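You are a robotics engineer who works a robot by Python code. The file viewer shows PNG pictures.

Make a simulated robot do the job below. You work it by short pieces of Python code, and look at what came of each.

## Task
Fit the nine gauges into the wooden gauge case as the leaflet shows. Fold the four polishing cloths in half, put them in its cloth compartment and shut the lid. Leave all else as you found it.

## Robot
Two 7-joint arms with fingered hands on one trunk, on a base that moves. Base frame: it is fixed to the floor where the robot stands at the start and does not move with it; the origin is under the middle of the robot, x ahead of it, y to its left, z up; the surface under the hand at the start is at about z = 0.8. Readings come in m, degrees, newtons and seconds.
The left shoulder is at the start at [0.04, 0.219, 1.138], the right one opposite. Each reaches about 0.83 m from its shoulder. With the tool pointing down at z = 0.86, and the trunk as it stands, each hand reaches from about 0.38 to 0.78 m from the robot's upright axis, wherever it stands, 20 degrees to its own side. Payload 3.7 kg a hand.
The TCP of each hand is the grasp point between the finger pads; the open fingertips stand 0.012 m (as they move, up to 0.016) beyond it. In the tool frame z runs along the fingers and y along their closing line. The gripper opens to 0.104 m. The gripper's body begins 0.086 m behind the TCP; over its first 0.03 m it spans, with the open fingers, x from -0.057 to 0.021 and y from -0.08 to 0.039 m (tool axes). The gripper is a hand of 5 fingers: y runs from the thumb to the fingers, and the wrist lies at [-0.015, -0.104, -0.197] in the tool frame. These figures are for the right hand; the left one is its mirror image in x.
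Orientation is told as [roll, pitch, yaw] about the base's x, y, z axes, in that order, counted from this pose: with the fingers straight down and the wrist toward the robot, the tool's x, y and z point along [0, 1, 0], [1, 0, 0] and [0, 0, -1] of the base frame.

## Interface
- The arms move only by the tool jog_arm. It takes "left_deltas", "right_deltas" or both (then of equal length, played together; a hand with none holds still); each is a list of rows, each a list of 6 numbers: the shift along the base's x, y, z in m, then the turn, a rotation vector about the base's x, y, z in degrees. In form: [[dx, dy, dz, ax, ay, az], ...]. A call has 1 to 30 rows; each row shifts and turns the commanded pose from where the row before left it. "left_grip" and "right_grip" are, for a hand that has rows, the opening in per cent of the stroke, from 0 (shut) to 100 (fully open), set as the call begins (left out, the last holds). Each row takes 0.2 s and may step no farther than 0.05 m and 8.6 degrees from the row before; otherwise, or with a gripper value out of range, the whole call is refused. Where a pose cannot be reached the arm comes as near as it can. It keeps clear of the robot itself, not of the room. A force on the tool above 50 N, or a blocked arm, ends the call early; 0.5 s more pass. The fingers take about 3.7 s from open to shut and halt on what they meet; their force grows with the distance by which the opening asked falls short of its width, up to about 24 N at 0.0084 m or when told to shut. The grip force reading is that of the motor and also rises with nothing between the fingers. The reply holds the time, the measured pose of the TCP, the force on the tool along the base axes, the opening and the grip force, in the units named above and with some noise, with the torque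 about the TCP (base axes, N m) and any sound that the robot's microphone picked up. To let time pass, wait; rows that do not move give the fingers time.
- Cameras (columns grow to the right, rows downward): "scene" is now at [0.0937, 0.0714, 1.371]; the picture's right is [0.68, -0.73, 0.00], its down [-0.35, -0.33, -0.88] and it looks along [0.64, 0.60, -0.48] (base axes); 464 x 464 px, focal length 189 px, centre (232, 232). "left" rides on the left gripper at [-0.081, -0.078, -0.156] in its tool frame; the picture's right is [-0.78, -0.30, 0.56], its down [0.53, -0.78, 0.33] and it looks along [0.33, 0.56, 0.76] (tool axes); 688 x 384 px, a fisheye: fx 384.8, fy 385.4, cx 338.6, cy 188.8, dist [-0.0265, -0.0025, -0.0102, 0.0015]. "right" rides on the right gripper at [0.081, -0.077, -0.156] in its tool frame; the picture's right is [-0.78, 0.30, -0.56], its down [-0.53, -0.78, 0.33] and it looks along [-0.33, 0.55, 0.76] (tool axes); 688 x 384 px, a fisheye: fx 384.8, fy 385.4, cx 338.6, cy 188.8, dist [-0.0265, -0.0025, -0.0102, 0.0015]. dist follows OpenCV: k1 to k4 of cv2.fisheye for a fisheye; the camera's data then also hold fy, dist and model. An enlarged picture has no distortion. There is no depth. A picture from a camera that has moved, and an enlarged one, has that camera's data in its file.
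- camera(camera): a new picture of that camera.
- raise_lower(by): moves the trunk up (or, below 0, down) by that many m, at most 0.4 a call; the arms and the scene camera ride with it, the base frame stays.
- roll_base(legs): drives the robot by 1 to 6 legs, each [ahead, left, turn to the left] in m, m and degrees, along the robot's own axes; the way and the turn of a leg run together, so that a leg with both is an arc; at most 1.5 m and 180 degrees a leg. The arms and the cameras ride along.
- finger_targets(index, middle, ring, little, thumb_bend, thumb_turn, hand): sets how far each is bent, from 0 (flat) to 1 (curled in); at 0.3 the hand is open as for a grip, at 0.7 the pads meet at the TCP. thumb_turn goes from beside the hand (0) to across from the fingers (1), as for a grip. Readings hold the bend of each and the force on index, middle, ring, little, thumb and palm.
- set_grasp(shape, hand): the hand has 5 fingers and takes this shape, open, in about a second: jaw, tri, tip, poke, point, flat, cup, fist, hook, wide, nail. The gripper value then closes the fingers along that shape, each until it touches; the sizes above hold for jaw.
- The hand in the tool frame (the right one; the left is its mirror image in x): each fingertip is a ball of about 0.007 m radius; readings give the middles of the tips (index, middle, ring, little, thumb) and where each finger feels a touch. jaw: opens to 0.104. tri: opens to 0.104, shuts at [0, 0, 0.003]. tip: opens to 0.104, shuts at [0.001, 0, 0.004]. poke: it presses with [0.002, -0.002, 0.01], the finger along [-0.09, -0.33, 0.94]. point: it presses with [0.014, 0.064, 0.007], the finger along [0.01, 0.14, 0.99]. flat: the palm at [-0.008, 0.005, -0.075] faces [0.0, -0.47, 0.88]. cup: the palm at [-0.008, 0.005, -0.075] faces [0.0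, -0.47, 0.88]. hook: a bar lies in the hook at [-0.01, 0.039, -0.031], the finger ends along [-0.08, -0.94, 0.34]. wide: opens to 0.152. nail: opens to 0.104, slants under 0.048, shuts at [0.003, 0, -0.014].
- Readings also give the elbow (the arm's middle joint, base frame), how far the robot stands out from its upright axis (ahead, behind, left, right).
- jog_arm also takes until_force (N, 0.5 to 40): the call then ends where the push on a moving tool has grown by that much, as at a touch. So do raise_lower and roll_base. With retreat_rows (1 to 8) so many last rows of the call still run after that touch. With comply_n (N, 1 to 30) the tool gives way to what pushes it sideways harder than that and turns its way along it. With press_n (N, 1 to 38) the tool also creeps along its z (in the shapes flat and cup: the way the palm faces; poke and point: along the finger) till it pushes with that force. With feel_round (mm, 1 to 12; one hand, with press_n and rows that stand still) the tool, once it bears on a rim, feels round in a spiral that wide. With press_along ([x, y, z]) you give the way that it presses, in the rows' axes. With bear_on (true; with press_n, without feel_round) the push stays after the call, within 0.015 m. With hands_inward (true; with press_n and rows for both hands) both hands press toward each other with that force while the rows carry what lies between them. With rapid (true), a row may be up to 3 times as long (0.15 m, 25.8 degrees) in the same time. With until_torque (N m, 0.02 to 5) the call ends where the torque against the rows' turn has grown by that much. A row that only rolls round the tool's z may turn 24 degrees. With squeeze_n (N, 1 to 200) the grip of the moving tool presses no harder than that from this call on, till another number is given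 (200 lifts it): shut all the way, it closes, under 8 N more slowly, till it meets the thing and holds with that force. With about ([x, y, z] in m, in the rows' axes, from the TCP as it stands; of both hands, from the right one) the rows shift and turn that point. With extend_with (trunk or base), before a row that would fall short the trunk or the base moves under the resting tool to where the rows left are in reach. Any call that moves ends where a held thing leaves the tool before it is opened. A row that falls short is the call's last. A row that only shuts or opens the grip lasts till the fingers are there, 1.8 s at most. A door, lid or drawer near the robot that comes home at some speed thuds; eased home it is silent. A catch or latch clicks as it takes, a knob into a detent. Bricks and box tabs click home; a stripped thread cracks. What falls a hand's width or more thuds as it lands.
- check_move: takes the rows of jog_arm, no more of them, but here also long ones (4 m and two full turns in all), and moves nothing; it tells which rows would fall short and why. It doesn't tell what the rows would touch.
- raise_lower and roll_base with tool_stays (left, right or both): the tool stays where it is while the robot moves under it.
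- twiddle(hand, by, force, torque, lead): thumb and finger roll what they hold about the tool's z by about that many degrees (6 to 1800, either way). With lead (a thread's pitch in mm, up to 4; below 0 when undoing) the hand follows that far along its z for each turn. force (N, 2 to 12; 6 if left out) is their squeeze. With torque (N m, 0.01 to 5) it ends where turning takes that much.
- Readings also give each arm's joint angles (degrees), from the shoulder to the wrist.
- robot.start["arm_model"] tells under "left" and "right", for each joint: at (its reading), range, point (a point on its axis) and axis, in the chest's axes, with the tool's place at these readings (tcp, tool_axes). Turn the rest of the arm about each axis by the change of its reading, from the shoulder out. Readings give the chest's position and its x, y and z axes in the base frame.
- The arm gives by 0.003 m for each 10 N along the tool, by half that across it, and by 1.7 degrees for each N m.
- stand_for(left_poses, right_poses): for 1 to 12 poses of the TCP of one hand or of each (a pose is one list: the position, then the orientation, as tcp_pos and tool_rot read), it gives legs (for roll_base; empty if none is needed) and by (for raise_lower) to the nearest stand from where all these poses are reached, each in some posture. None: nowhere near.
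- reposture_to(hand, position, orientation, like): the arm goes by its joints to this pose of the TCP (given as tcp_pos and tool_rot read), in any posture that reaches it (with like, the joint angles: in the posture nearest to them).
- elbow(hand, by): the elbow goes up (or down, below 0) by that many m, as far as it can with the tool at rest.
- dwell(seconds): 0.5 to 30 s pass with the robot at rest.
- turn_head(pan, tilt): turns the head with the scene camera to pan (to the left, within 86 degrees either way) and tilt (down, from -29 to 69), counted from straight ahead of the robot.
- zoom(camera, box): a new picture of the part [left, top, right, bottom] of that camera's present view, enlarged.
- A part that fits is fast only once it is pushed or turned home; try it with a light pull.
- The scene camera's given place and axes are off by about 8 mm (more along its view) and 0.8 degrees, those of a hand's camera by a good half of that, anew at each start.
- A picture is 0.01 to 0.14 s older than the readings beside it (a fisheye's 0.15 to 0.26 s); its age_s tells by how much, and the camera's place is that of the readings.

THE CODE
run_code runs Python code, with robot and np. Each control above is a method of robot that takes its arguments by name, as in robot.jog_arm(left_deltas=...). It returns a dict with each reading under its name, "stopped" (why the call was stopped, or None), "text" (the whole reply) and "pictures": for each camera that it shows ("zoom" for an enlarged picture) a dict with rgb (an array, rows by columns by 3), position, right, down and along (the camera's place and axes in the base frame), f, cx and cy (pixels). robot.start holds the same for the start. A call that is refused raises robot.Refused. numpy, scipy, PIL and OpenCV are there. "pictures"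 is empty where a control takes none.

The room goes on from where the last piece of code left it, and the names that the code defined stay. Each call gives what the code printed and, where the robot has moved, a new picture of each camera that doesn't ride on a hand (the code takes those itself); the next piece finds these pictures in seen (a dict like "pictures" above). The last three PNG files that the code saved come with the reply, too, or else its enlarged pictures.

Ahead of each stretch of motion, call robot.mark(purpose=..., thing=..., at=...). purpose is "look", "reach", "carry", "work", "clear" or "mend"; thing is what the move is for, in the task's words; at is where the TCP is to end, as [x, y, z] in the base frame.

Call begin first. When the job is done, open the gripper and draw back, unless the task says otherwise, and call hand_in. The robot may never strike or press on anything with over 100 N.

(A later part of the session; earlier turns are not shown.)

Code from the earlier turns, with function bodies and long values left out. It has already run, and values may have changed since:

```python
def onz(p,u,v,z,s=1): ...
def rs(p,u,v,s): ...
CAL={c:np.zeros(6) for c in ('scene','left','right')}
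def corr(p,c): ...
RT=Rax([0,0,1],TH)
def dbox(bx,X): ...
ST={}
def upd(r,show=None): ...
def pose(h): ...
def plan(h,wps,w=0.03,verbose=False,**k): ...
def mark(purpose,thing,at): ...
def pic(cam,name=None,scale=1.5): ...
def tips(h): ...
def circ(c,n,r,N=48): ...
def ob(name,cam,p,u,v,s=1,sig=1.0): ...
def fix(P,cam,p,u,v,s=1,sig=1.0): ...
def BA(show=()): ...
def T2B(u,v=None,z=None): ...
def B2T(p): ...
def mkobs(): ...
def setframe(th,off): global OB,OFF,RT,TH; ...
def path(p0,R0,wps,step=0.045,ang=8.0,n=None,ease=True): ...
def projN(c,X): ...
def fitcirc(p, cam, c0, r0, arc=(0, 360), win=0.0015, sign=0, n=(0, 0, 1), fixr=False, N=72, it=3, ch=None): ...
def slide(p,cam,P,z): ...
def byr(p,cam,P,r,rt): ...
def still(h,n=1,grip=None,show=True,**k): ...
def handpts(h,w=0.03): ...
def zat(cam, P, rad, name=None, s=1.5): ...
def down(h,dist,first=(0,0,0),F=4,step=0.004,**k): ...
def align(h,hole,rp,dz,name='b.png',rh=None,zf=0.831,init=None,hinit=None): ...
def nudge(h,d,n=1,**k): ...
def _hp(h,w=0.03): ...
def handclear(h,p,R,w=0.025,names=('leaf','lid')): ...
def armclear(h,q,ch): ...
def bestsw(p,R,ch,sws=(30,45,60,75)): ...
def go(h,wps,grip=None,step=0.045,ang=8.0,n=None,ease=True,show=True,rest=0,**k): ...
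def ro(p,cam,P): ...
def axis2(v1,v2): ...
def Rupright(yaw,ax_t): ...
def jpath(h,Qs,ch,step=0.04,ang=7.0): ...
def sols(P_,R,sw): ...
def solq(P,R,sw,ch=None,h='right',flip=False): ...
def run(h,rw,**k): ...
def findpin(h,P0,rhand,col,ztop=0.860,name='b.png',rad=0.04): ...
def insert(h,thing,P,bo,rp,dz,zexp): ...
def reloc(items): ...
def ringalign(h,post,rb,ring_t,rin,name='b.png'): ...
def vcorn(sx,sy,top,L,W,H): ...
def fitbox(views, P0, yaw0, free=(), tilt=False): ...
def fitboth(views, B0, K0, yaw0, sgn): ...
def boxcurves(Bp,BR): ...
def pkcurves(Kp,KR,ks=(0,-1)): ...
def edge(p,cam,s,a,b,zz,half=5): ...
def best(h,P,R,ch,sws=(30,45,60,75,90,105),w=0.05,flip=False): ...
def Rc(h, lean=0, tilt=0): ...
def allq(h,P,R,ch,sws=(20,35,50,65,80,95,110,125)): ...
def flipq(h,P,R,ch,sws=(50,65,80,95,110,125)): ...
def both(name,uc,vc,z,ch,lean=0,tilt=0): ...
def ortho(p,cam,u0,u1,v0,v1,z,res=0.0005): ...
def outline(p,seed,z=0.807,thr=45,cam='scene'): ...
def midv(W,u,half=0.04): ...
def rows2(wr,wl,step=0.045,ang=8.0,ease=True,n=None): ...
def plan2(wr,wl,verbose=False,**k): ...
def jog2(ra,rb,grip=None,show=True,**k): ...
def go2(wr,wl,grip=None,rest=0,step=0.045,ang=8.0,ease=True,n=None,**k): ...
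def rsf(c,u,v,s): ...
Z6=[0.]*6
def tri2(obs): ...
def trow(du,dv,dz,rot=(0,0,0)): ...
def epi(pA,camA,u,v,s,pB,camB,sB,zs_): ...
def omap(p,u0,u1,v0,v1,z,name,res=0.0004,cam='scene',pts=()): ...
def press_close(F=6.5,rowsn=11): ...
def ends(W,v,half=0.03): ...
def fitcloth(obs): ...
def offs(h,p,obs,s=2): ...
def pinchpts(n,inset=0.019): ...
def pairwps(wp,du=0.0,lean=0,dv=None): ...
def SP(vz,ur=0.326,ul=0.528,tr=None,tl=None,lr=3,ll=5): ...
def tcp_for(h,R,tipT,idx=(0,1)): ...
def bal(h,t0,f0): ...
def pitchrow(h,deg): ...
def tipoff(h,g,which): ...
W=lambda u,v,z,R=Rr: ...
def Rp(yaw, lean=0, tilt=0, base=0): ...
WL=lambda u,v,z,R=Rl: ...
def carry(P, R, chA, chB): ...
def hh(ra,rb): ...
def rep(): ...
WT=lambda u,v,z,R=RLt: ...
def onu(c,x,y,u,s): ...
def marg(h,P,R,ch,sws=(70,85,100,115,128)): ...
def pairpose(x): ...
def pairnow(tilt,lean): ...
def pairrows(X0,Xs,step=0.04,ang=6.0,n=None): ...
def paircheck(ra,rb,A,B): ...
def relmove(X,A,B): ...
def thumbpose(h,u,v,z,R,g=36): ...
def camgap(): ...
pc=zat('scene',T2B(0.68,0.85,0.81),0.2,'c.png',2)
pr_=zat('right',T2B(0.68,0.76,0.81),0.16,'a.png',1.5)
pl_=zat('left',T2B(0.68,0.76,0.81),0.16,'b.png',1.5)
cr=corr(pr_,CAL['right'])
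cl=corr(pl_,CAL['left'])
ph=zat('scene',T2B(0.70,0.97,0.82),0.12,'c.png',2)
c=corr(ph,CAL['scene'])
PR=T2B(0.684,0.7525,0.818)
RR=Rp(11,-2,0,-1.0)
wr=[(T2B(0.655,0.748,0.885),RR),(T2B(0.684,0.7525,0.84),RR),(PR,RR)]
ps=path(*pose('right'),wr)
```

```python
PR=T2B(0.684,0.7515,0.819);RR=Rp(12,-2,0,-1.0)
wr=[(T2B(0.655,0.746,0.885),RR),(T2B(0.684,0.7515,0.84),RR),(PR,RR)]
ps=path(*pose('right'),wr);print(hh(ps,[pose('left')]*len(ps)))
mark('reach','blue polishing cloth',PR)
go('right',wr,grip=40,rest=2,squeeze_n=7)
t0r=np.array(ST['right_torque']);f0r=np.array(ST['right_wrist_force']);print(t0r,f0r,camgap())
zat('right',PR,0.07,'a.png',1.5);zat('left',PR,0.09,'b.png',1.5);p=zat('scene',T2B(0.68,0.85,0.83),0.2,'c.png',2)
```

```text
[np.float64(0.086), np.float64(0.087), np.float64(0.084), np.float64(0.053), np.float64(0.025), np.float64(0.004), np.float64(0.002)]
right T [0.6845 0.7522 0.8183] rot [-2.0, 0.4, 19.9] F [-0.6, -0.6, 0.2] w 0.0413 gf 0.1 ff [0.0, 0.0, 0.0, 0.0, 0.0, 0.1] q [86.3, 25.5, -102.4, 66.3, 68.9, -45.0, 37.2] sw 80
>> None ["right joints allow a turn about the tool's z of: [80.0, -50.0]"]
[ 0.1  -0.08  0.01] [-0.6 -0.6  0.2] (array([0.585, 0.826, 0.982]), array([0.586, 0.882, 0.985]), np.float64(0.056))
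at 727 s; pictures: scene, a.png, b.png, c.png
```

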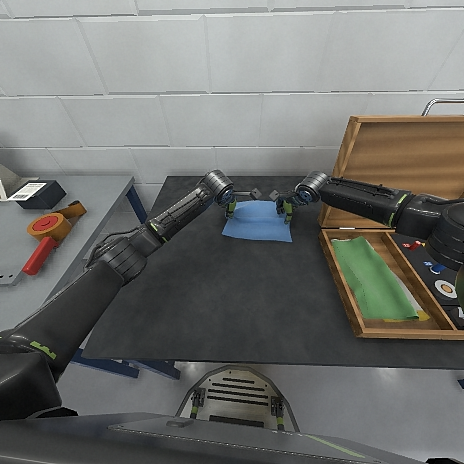

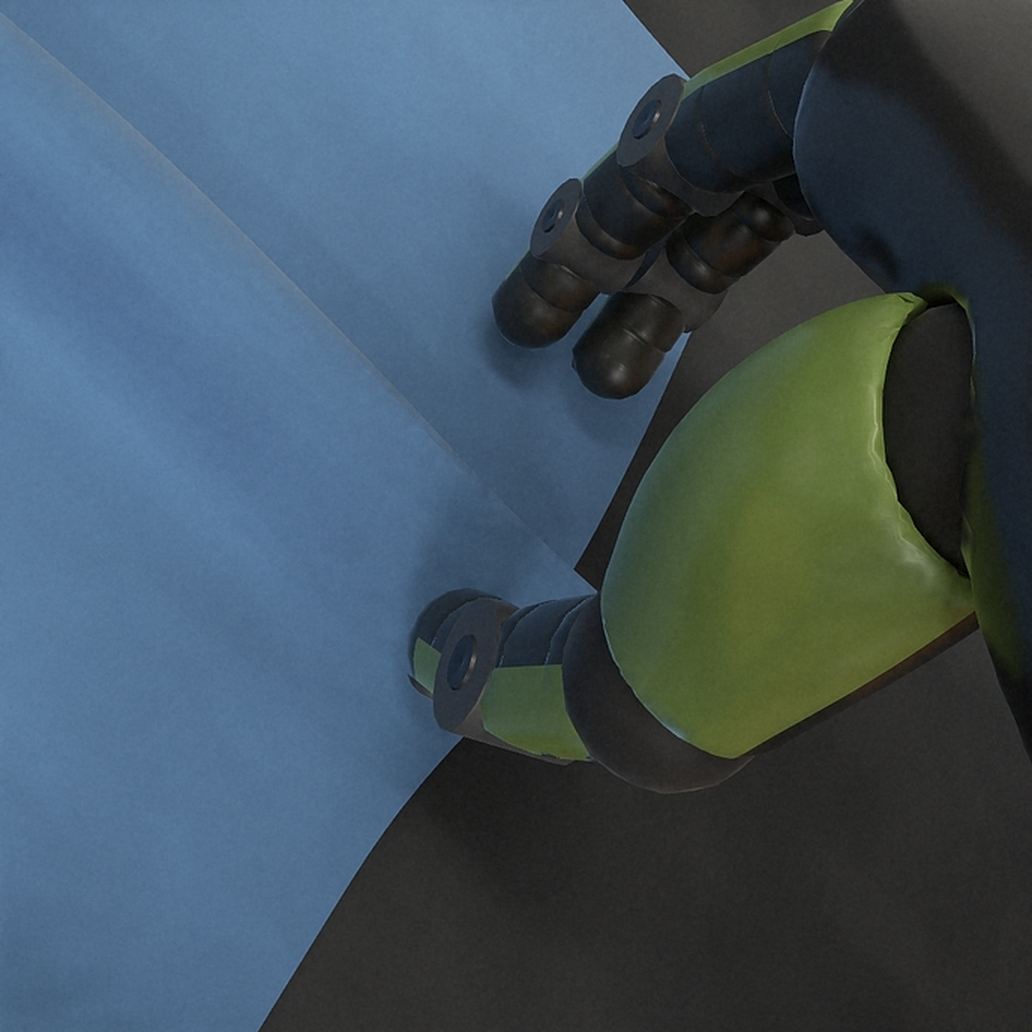

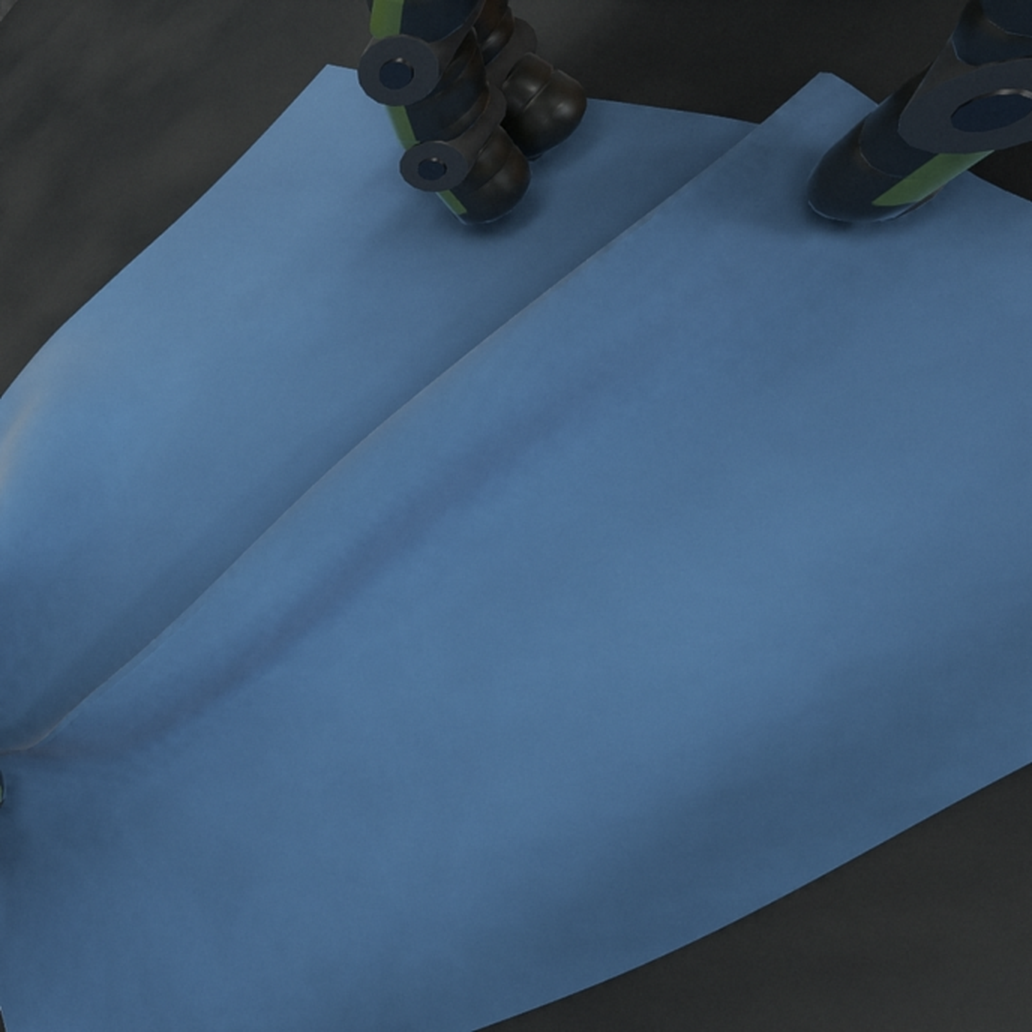

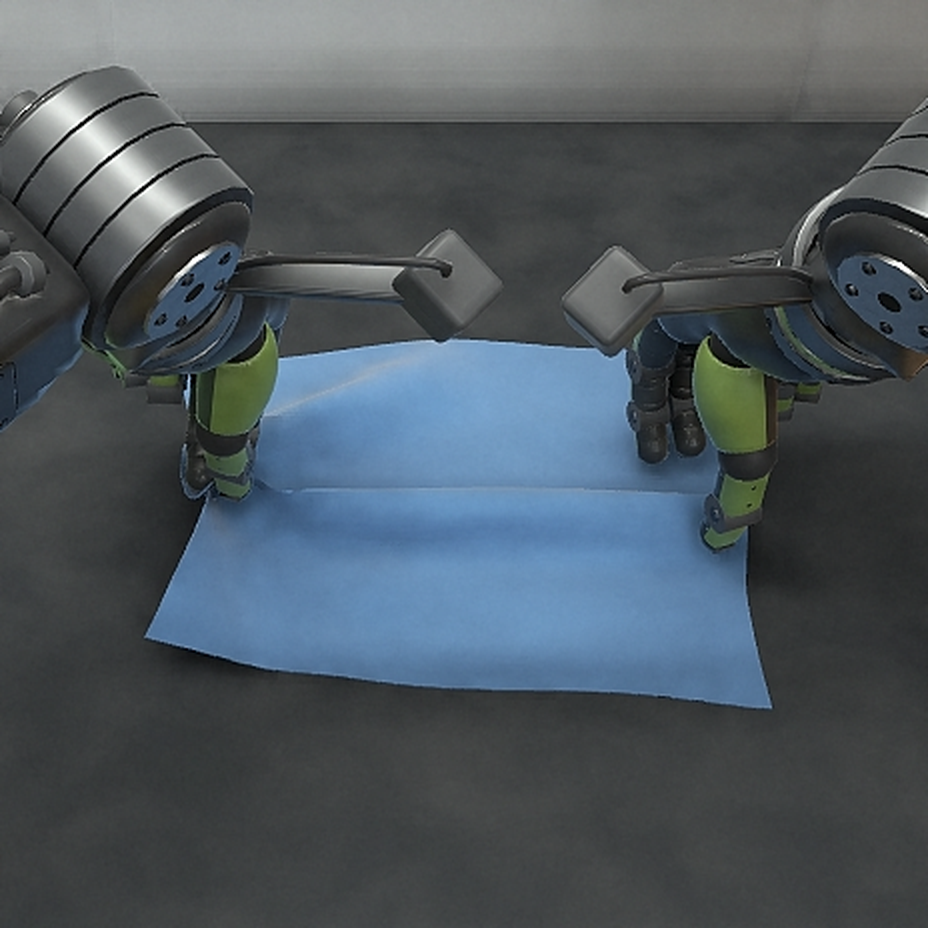

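```python
mark('work','blue polishing cloth',T2B(0.684,0.7515,0.812))
still('right',6,press_n=7)
print(bal('right',t0r,f0r),np.array(ST['right_fingertips'])[[0,1,4]])
zat('right',PR,0.07,'a.png',1.5);zat('left',PR,0.09,'b.png',1.5);
```

```text
right T [0.6848 0.7526 0.8133] rot [-1.9, 0.2, 19.9] F [-1.6, -0.5, 6.8] w 0.0422 gf 0.0 ff [0.3, 0.0, 0.0, 0.0, 0.0, 0.0] q [85.5, 25.3, -102.3, 65.7, 68.4, -44.3, 37.2] sw 80
>> None ["right joints allow a turn about the tool's z of: [80.0, -50.0]"]
(0.002, -0.0137, 6.6) [[ 0.0096  0.0273  0.0037]
 [-0.0094  0.0285  0.0037]
 [-0.0005 -0.0293  0.0025]]
at 728 s; pictures: scene, a.png, b.png
```

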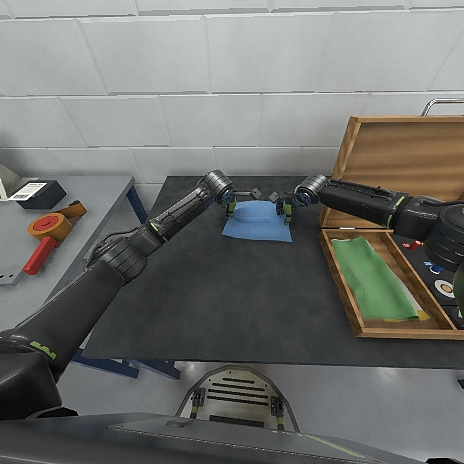

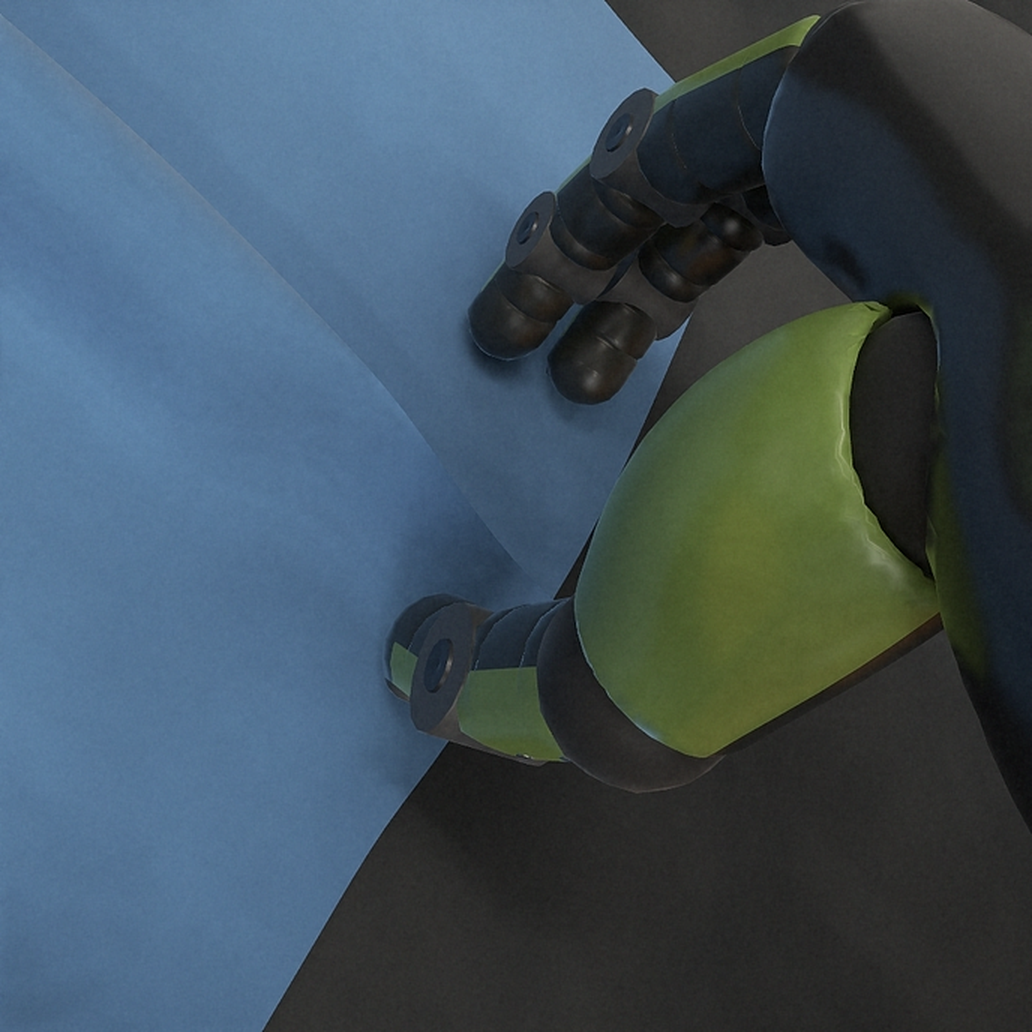

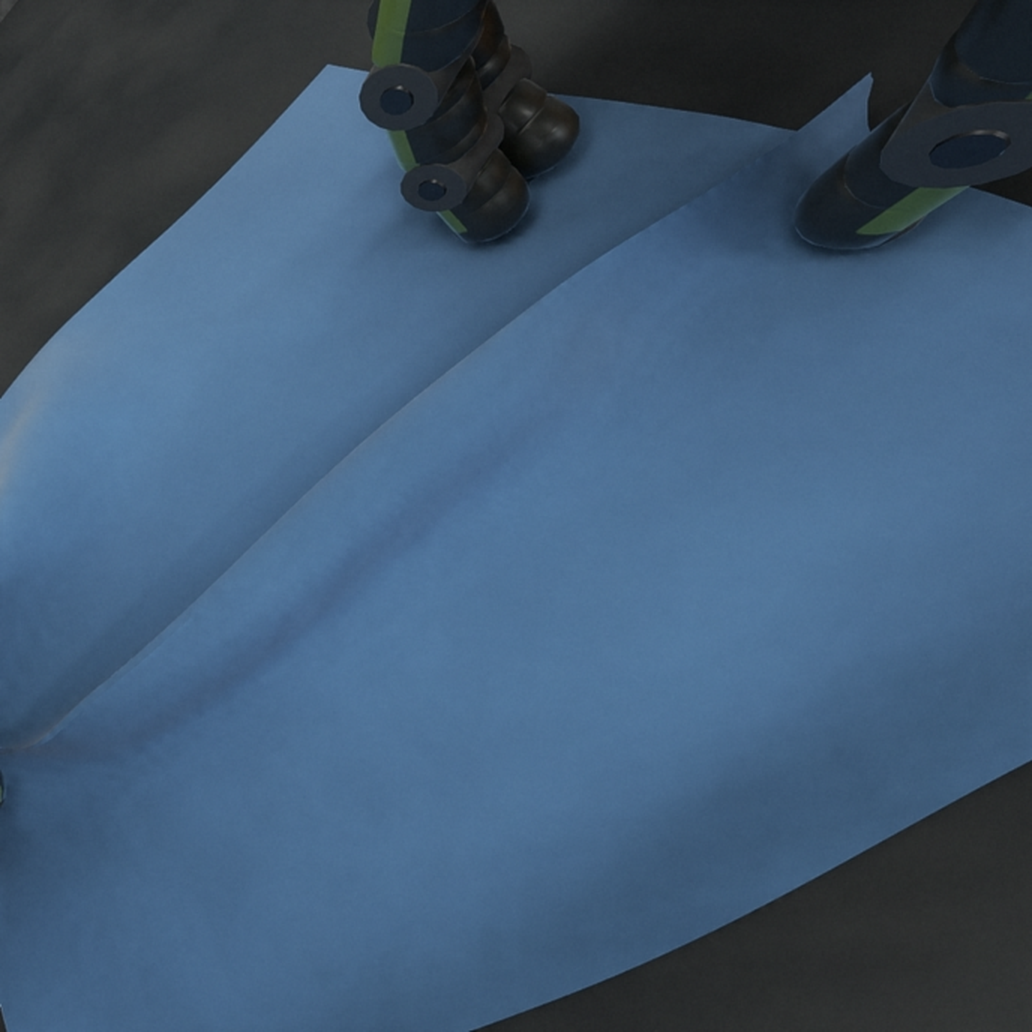

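```python
upd(robot.jog_arm(right_deltas=[pitchrow('right',0.5)]+[Z6]*2,press_n=7.5),'r')
print(bal('right',t0r,f0r))
still('right',5,grip=17,press_n=7.5,squeeze_n=7)
print(bal('right',t0r,f0r),np.array(ST['right_fingertips'])[[0,1,4]])
zat('right',PR,0.07,'a.png',1.5);zat('left',PR,0.09,'b.png',1.5);
```

```text
right T [0.6852 0.7527 0.8131] rot [-1.8, 0.5, 19.9] F [-1.9, -0.5, 8.2] w 0.0419 gf 0.0 ff [0.4, 0.0, 0.1, 0.0, 0.0, 0.0] q [85.5, 25.0, -102.1, 64.9, 69.1, -44.4, 36.4] sw 80
>> None ["right joints allow a turn about the tool's z of: [80.0, -50.0]"]
(0.0039, 0.0044, 8.0)
right T [0.6873 0.7523 0.8135] rot [-1.8, 0.2, 19.8] F [3.1, 1.1, 7.0] w 0.0165 gf 2.3 ff [0.3, 0.1, 0.0, 0.0, 0.0, 0.0] q [85.5, 25.0, -102.1, 65.0, 68.7, -44.3, 36.7] sw 80
>> None ["right joints allow a turn about the tool's z of: [80.0, -50.0]"]
(0.0007, 0.0176, 6.8) [[ 0.0093  0.0161  0.0036]
 [-0.0085  0.0131  0.0033]
 [ 0.0009 -0.0086  0.0004]]
at 731 s; pictures: scene, a.png, b.png
```

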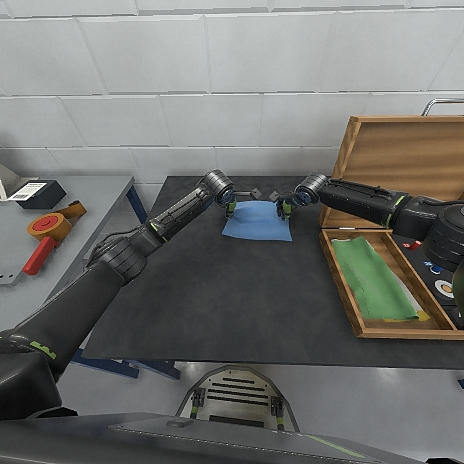

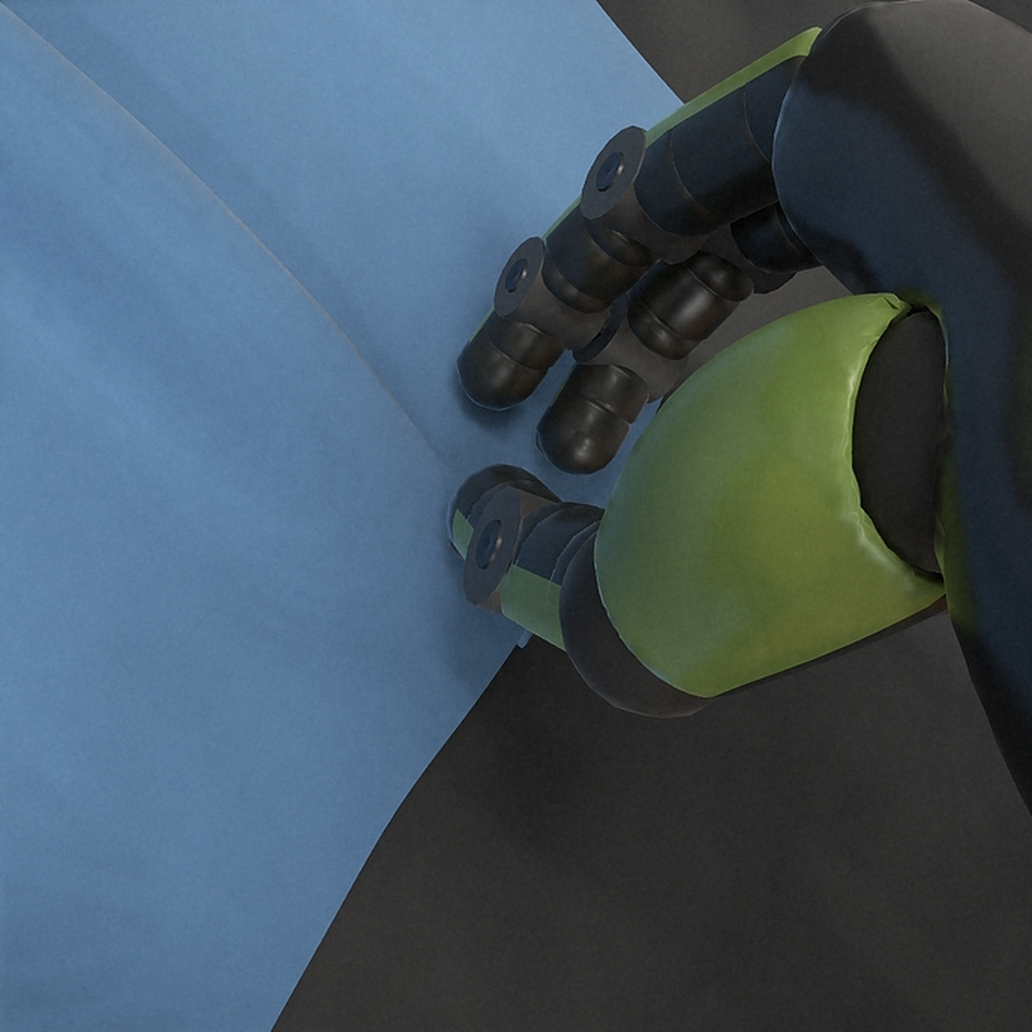

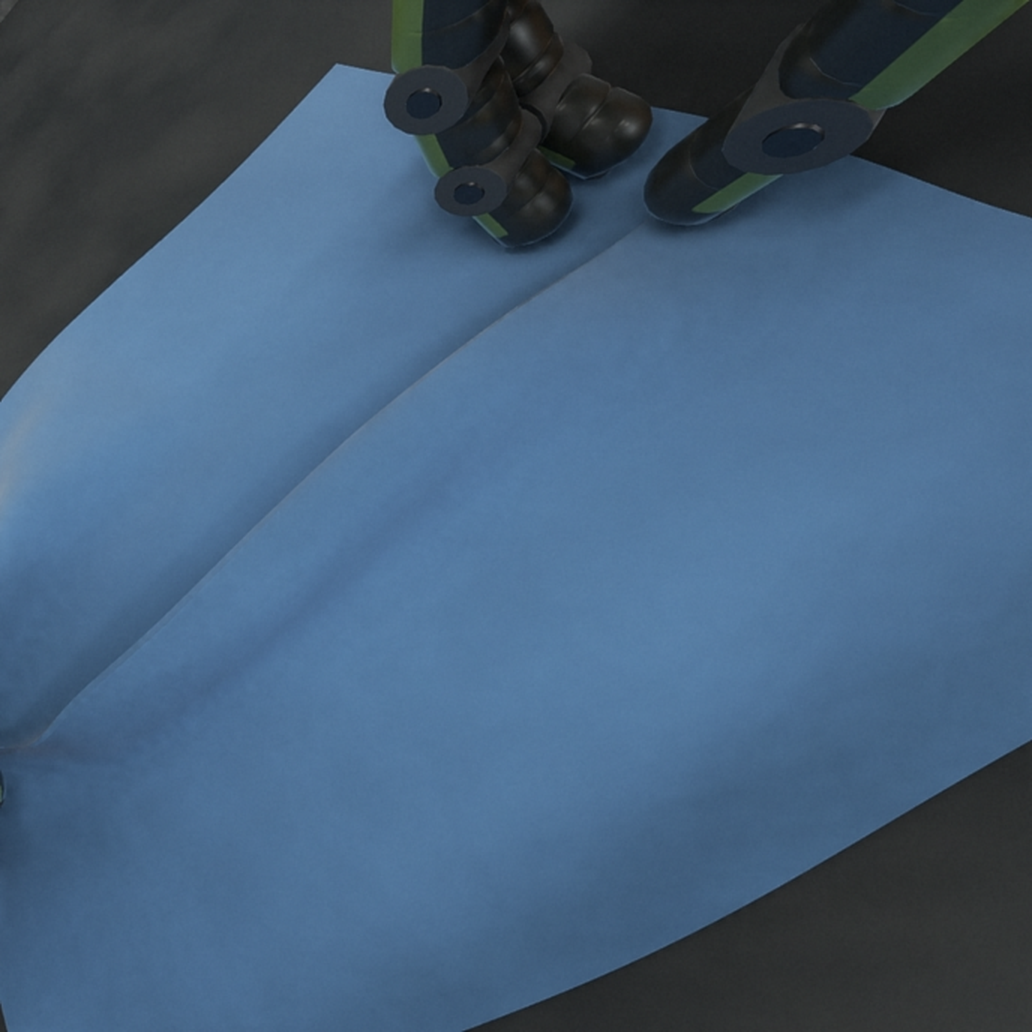

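```python
P=pose('right')[0]
zat('right',P,0.035,'a.png',1.5);zat('left',P,0.04,'b.png',1.5);zat('scene',P,0.05,'c.png',2);
```

```text
at 731 s; pictures: a.png, b.png, c.png
```

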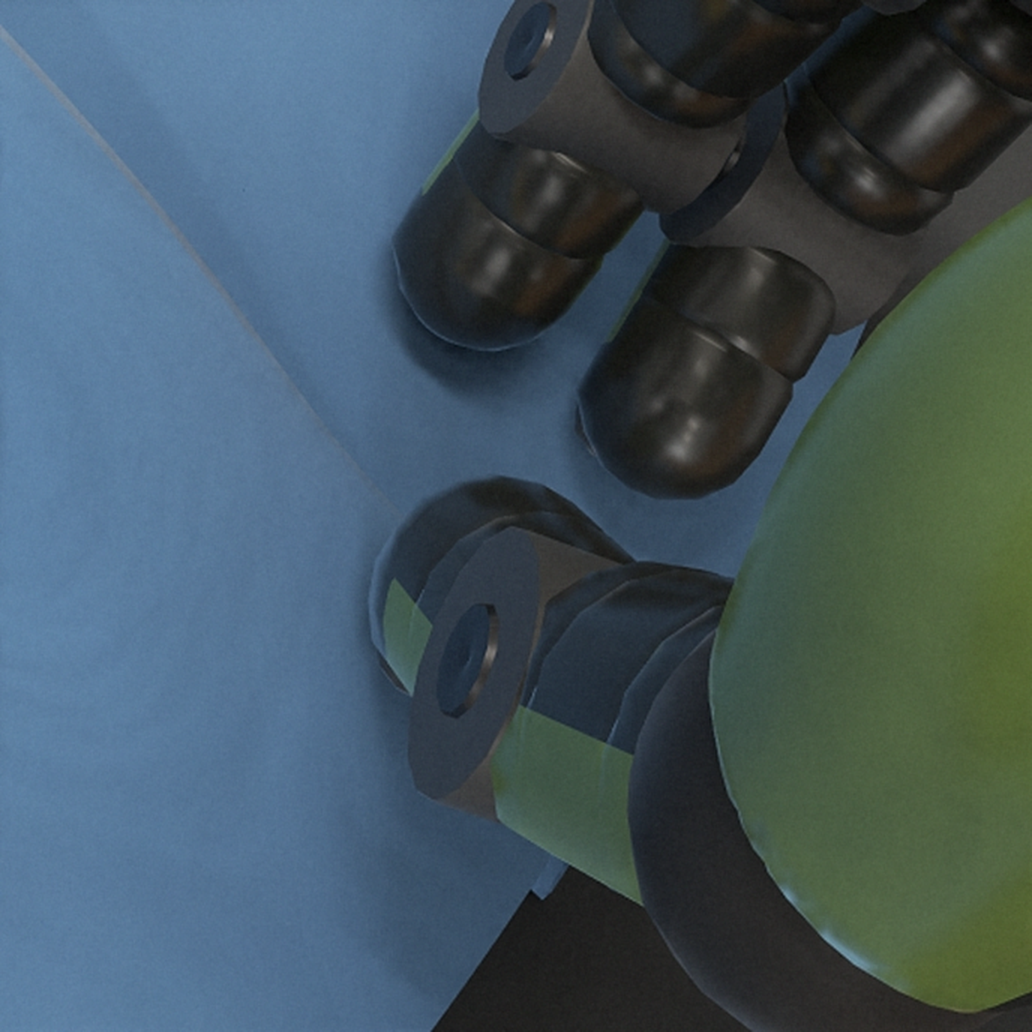

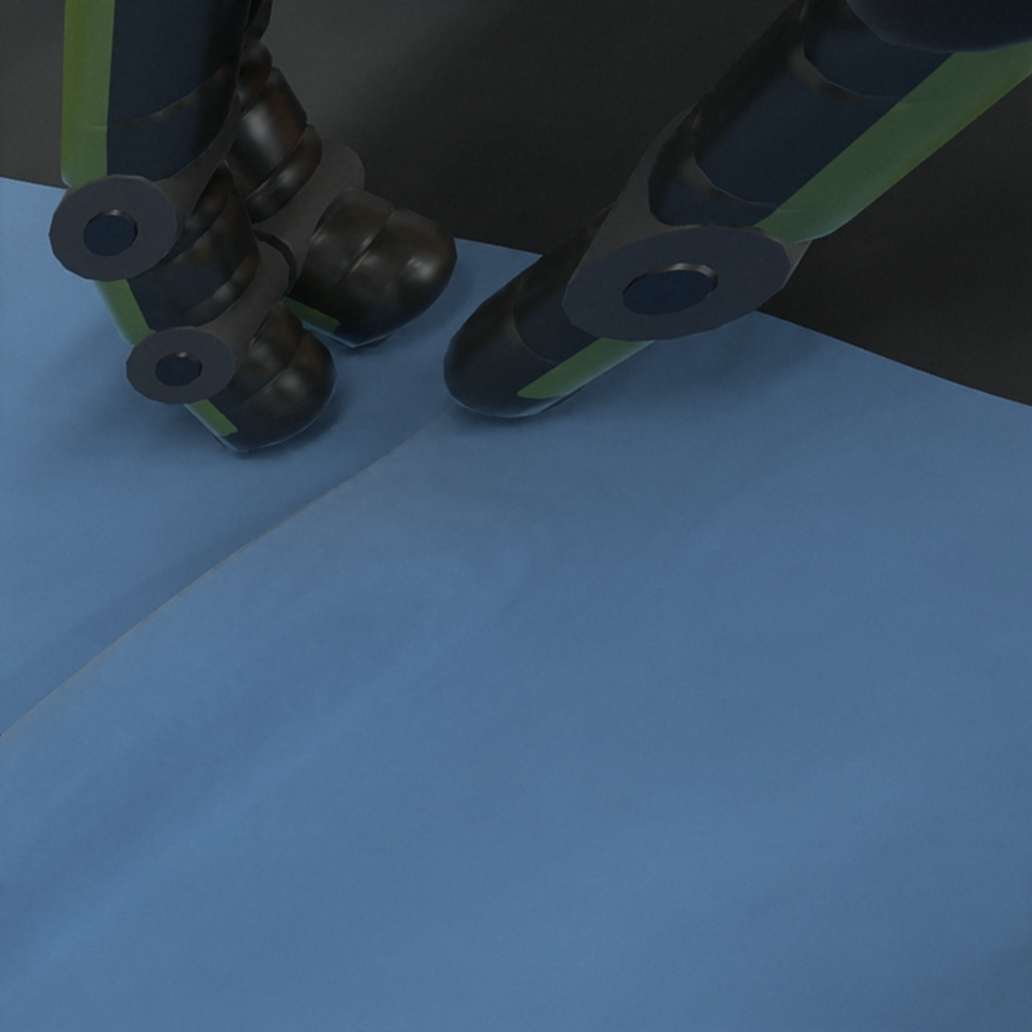

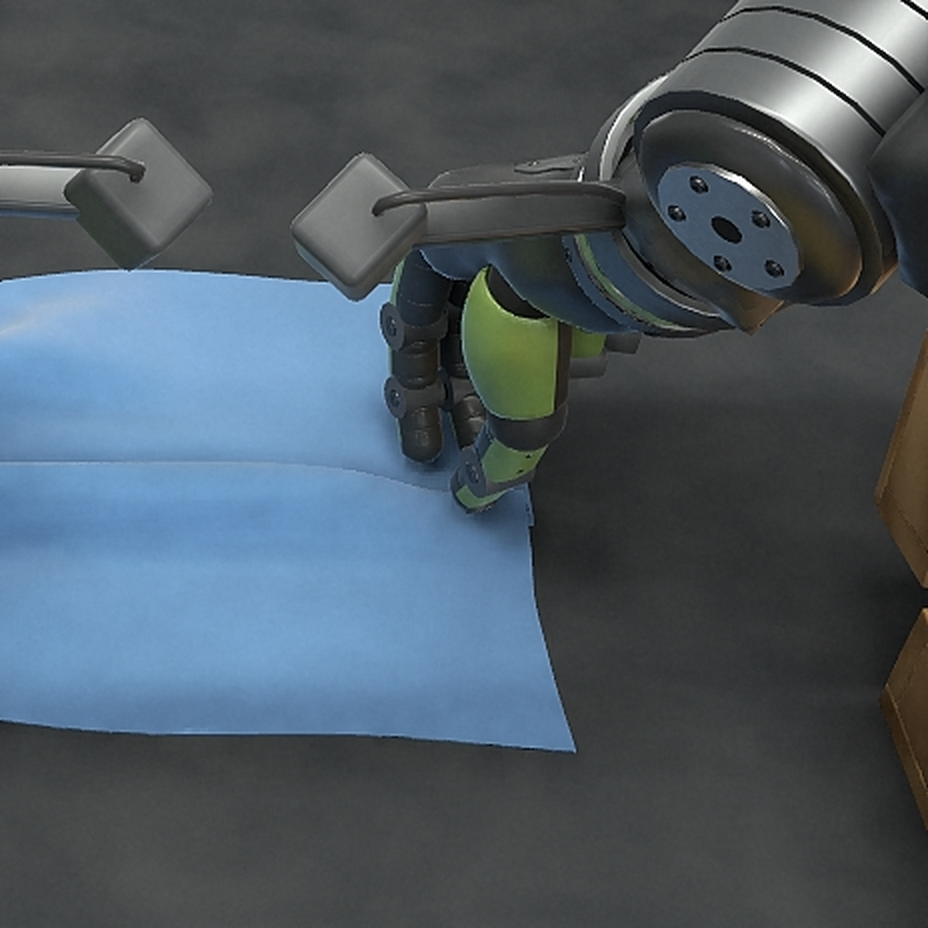

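```python
mark('mend','blue polishing cloth',T2B(0.679,0.7515,0.826))
RR=Rp(12,-2,-0.3,-1.0)
go('right',[(T2B(0.684,0.7515,0.824),RR),(T2B(0.679,0.7515,0.826),RR)],grip=44,n=3,rest=2)
t0r=np.array(ST['right_torque']);f0r=np.array(ST['right_wrist_force']);print(t0r,f0r,camgap())
P=pose('right')[0]
pa=zat('right',P,0.07,'a.png',1.5);pb=zat('left',P,0.08,'b.png',1.5);pc=zat('scene',P,0.05,'c.png',2);
```

```text
right T [0.6753 0.751  0.8205] rot [-2.2, 0.9, 19.9] F [-0.7, -0.5, 0.5] w 0.0469 gf 0.1 ff [0.1, 0.0, 0.0, 0.1, 0.0, 0.0] q [86.6, 26.9, -102.1, 69.4, 67.5, -46.4, 38.9] sw 80
>> None ["right joints allow a turn about the tool's z of: [90.0, -60.0]"]
[ 0.09 -0.08  0.  ] [-0.7 -0.5  0.5] (array([0.578, 0.826, 0.984]), array([0.586, 0.882, 0.985]), np.float64(0.057))
at 732 s; pictures: scene, a.png, b.png, c.png
```

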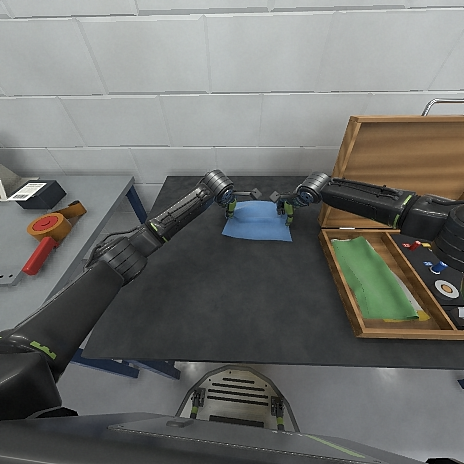

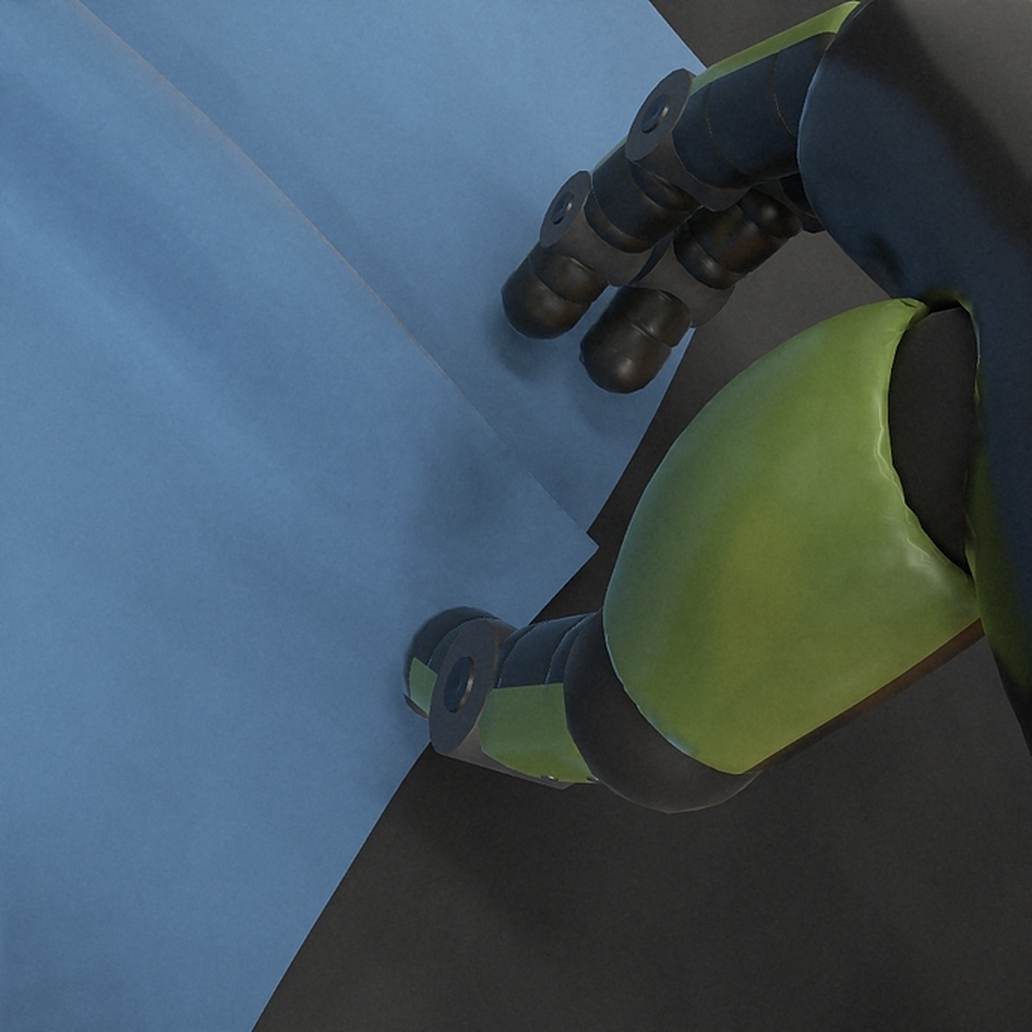

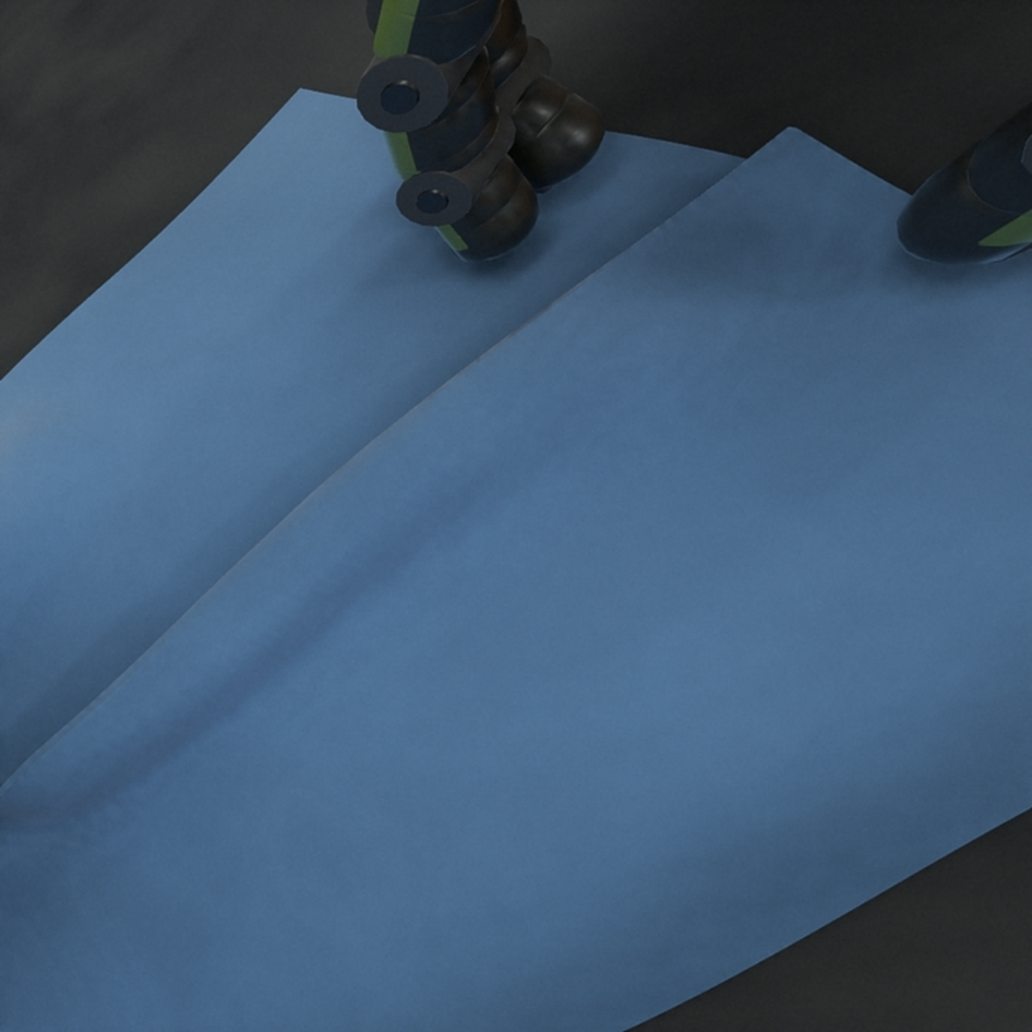

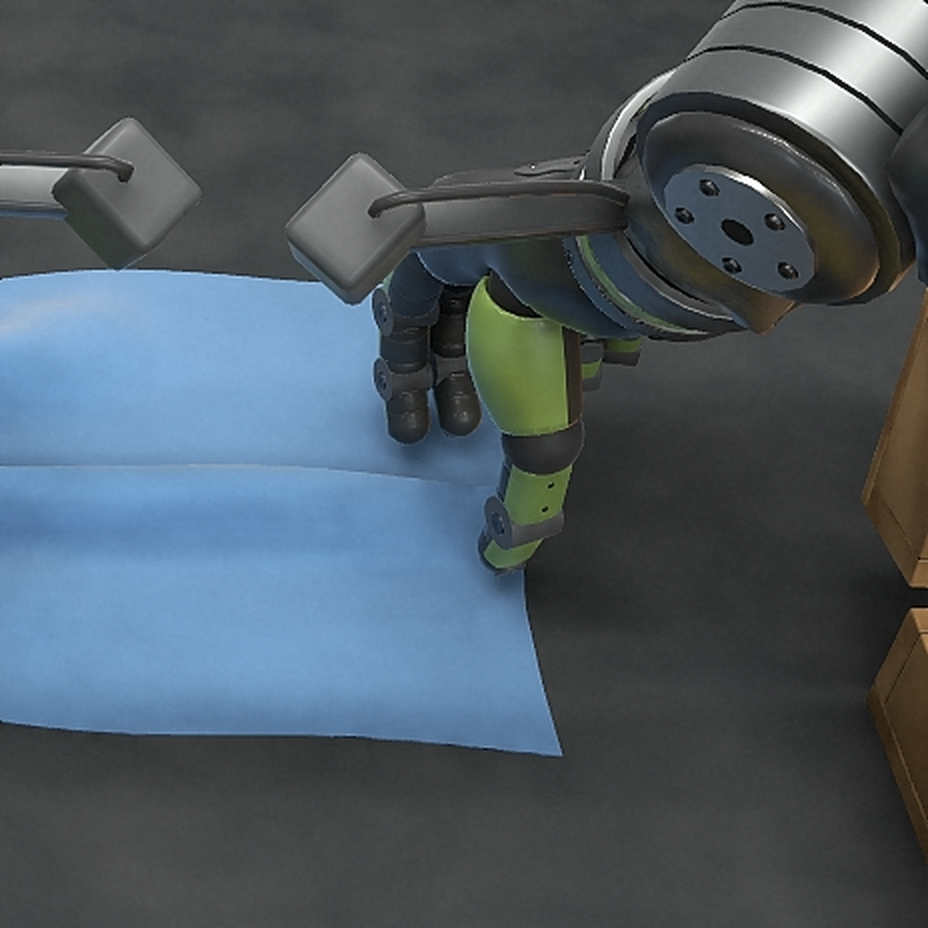

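```python
mark('work','blue polishing cloth',T2B(0.681,0.754,0.813))
upd(robot.jog_arm(right_deltas=[trow(0.003,0.0015,-0.002),list(np.array(trow(0.003,0.0015,-0.002))+pitchrow('right',-0.5))]+[Z6]*5,press_n=7),'r')
print(bal('right',t0r,f0r),np.array(ST['right_fingertips'])[[0,1,4]])
P=pose('right')[0]
pa=zat('right',P,0.07,'a.png',1.5);pb=zat('left',P,0.08,'b.png',1.5)
```

```text
right T [0.6817 0.7533 0.8137] rot [-2.2, 0.3, 19.7] F [-2.0, -0.8, 7.3] w 0.0449 gf 0.1 ff [0.4, 0.0, 0.0, 0.0, 0.1, 0.0] q [85.3, 25.5, -101.8, 66.6, 67.2, -45.2, 38.2] sw 81
>> None ["right joints allow a turn about the tool's z of: [80.0, -50.0]"]
(-0.0032, -0.0149, 6.8) [[ 0.0086  0.03    0.0045]
 [-0.0096  0.0296  0.0043]
 [ 0.0001 -0.0304  0.003 ]]
at 734 s; pictures: scene, a.png, b.png
```

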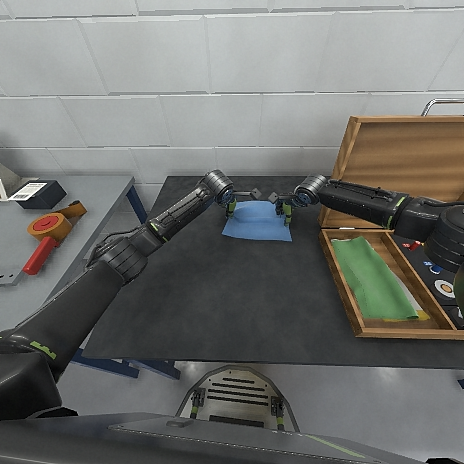

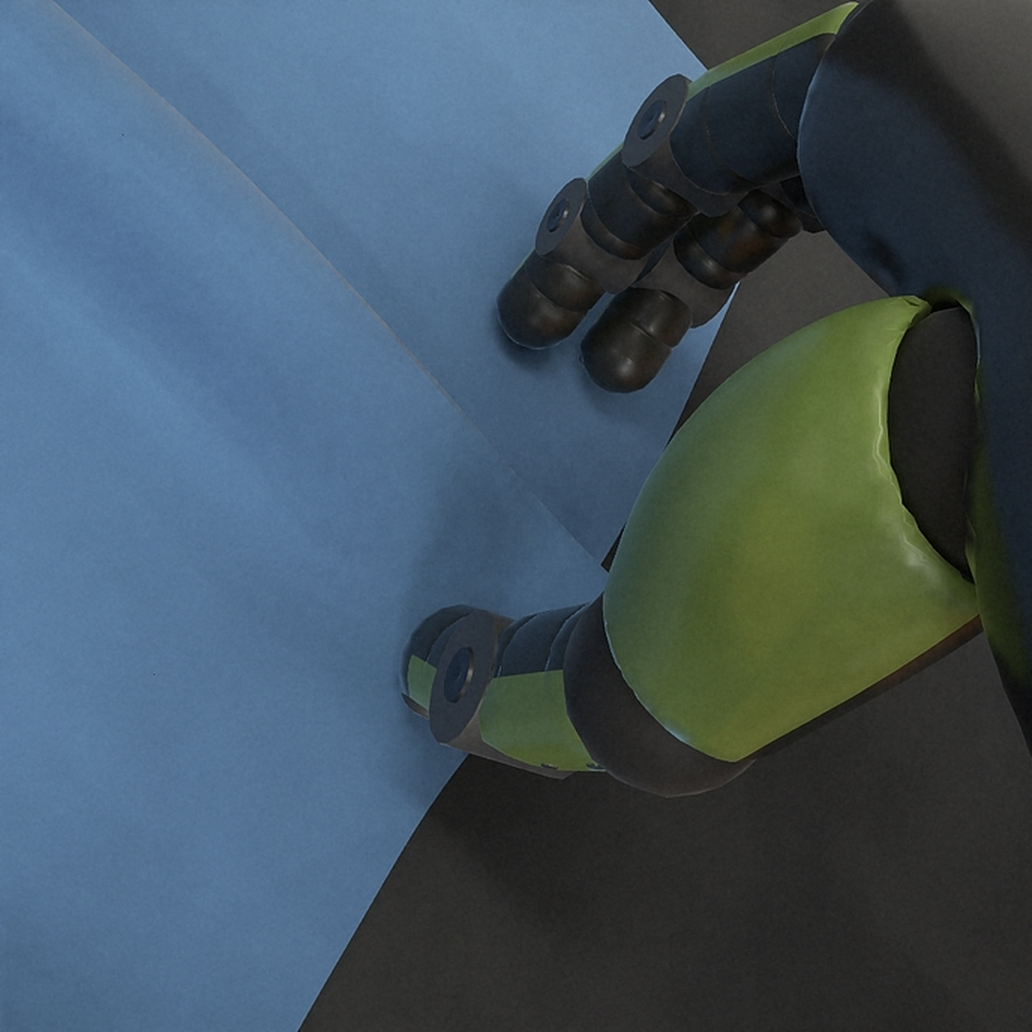

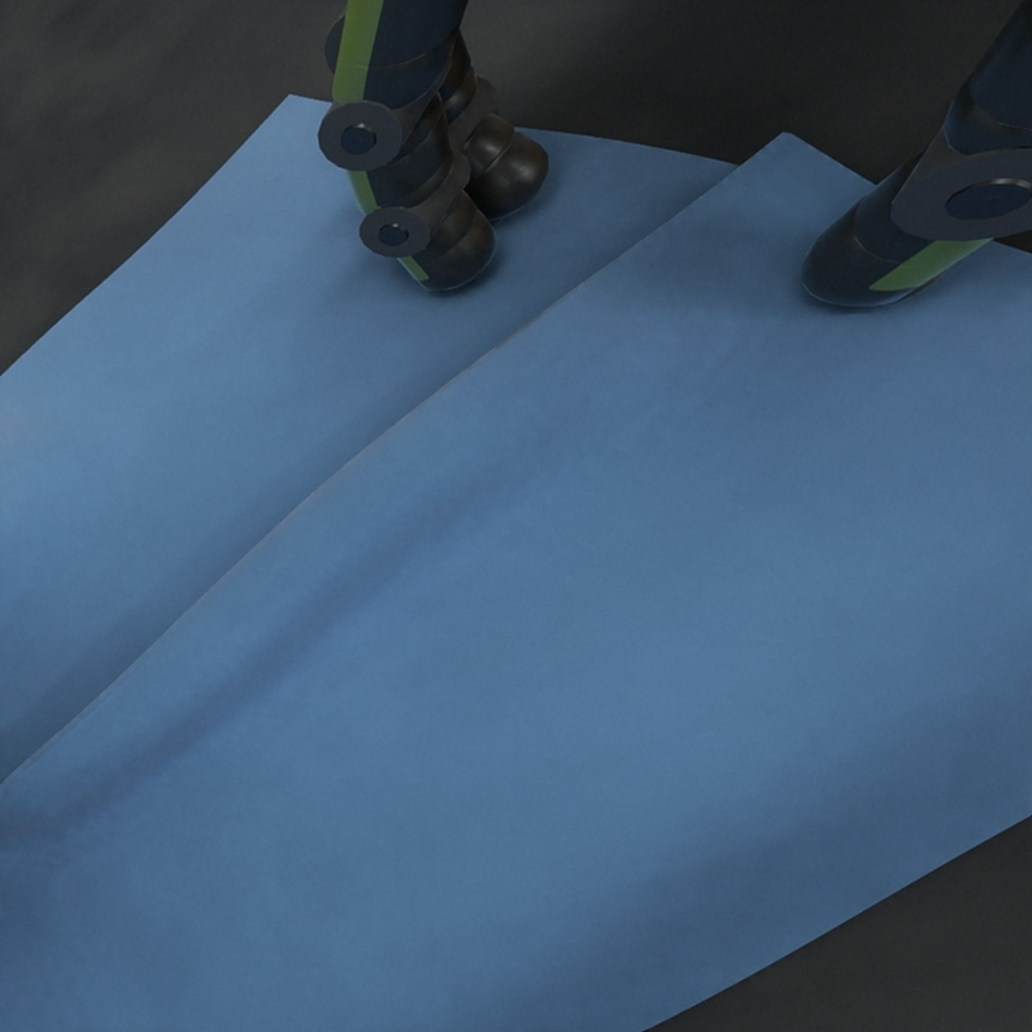

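```python
ydir=RT.T@pose('right')[1][:,1]
def back(d): return trow(-d*ydir[0],-d*ydir[1],0)
upd(robot.jog_arm(right_deltas=[back(0.002)]*4+[Z6],right_grip=25,press_n=7.5,squeeze_n=7),'r')
print(bal('right',t0r,f0r),np.array(ST['right_fingertips'])[[0,1,4]])
P=pose('right')[0]
pa=zat('right',P,0.06,'a.png',1.5);pb=zat('left',P,0.06,'b.png',1.5)
```

```text
right T [0.6767 0.7532 0.813 ] rot [-2.1, -0.4, 19.8] F [3.2, 1.3, 6.6] w 0.0297 gf 7.2 ff [1.9, 0.0, 0.2, 0.0, 0.0, 0.1] q [85.3, 27.1, -101.9, 69.7, 64.8, -44.9, 40.7] sw 81
>> None ["right joints allow a turn about the tool's z of: [90.0, -60.0]"]
(0.0005, 0.0245, 6.1) [[ 0.0092  0.0292  0.0045]
 [-0.0085  0.0148  0.0017]
 [ 0.0009 -0.0138  0.0009]]
at 736 s; pictures: scene, a.png, b.png
```

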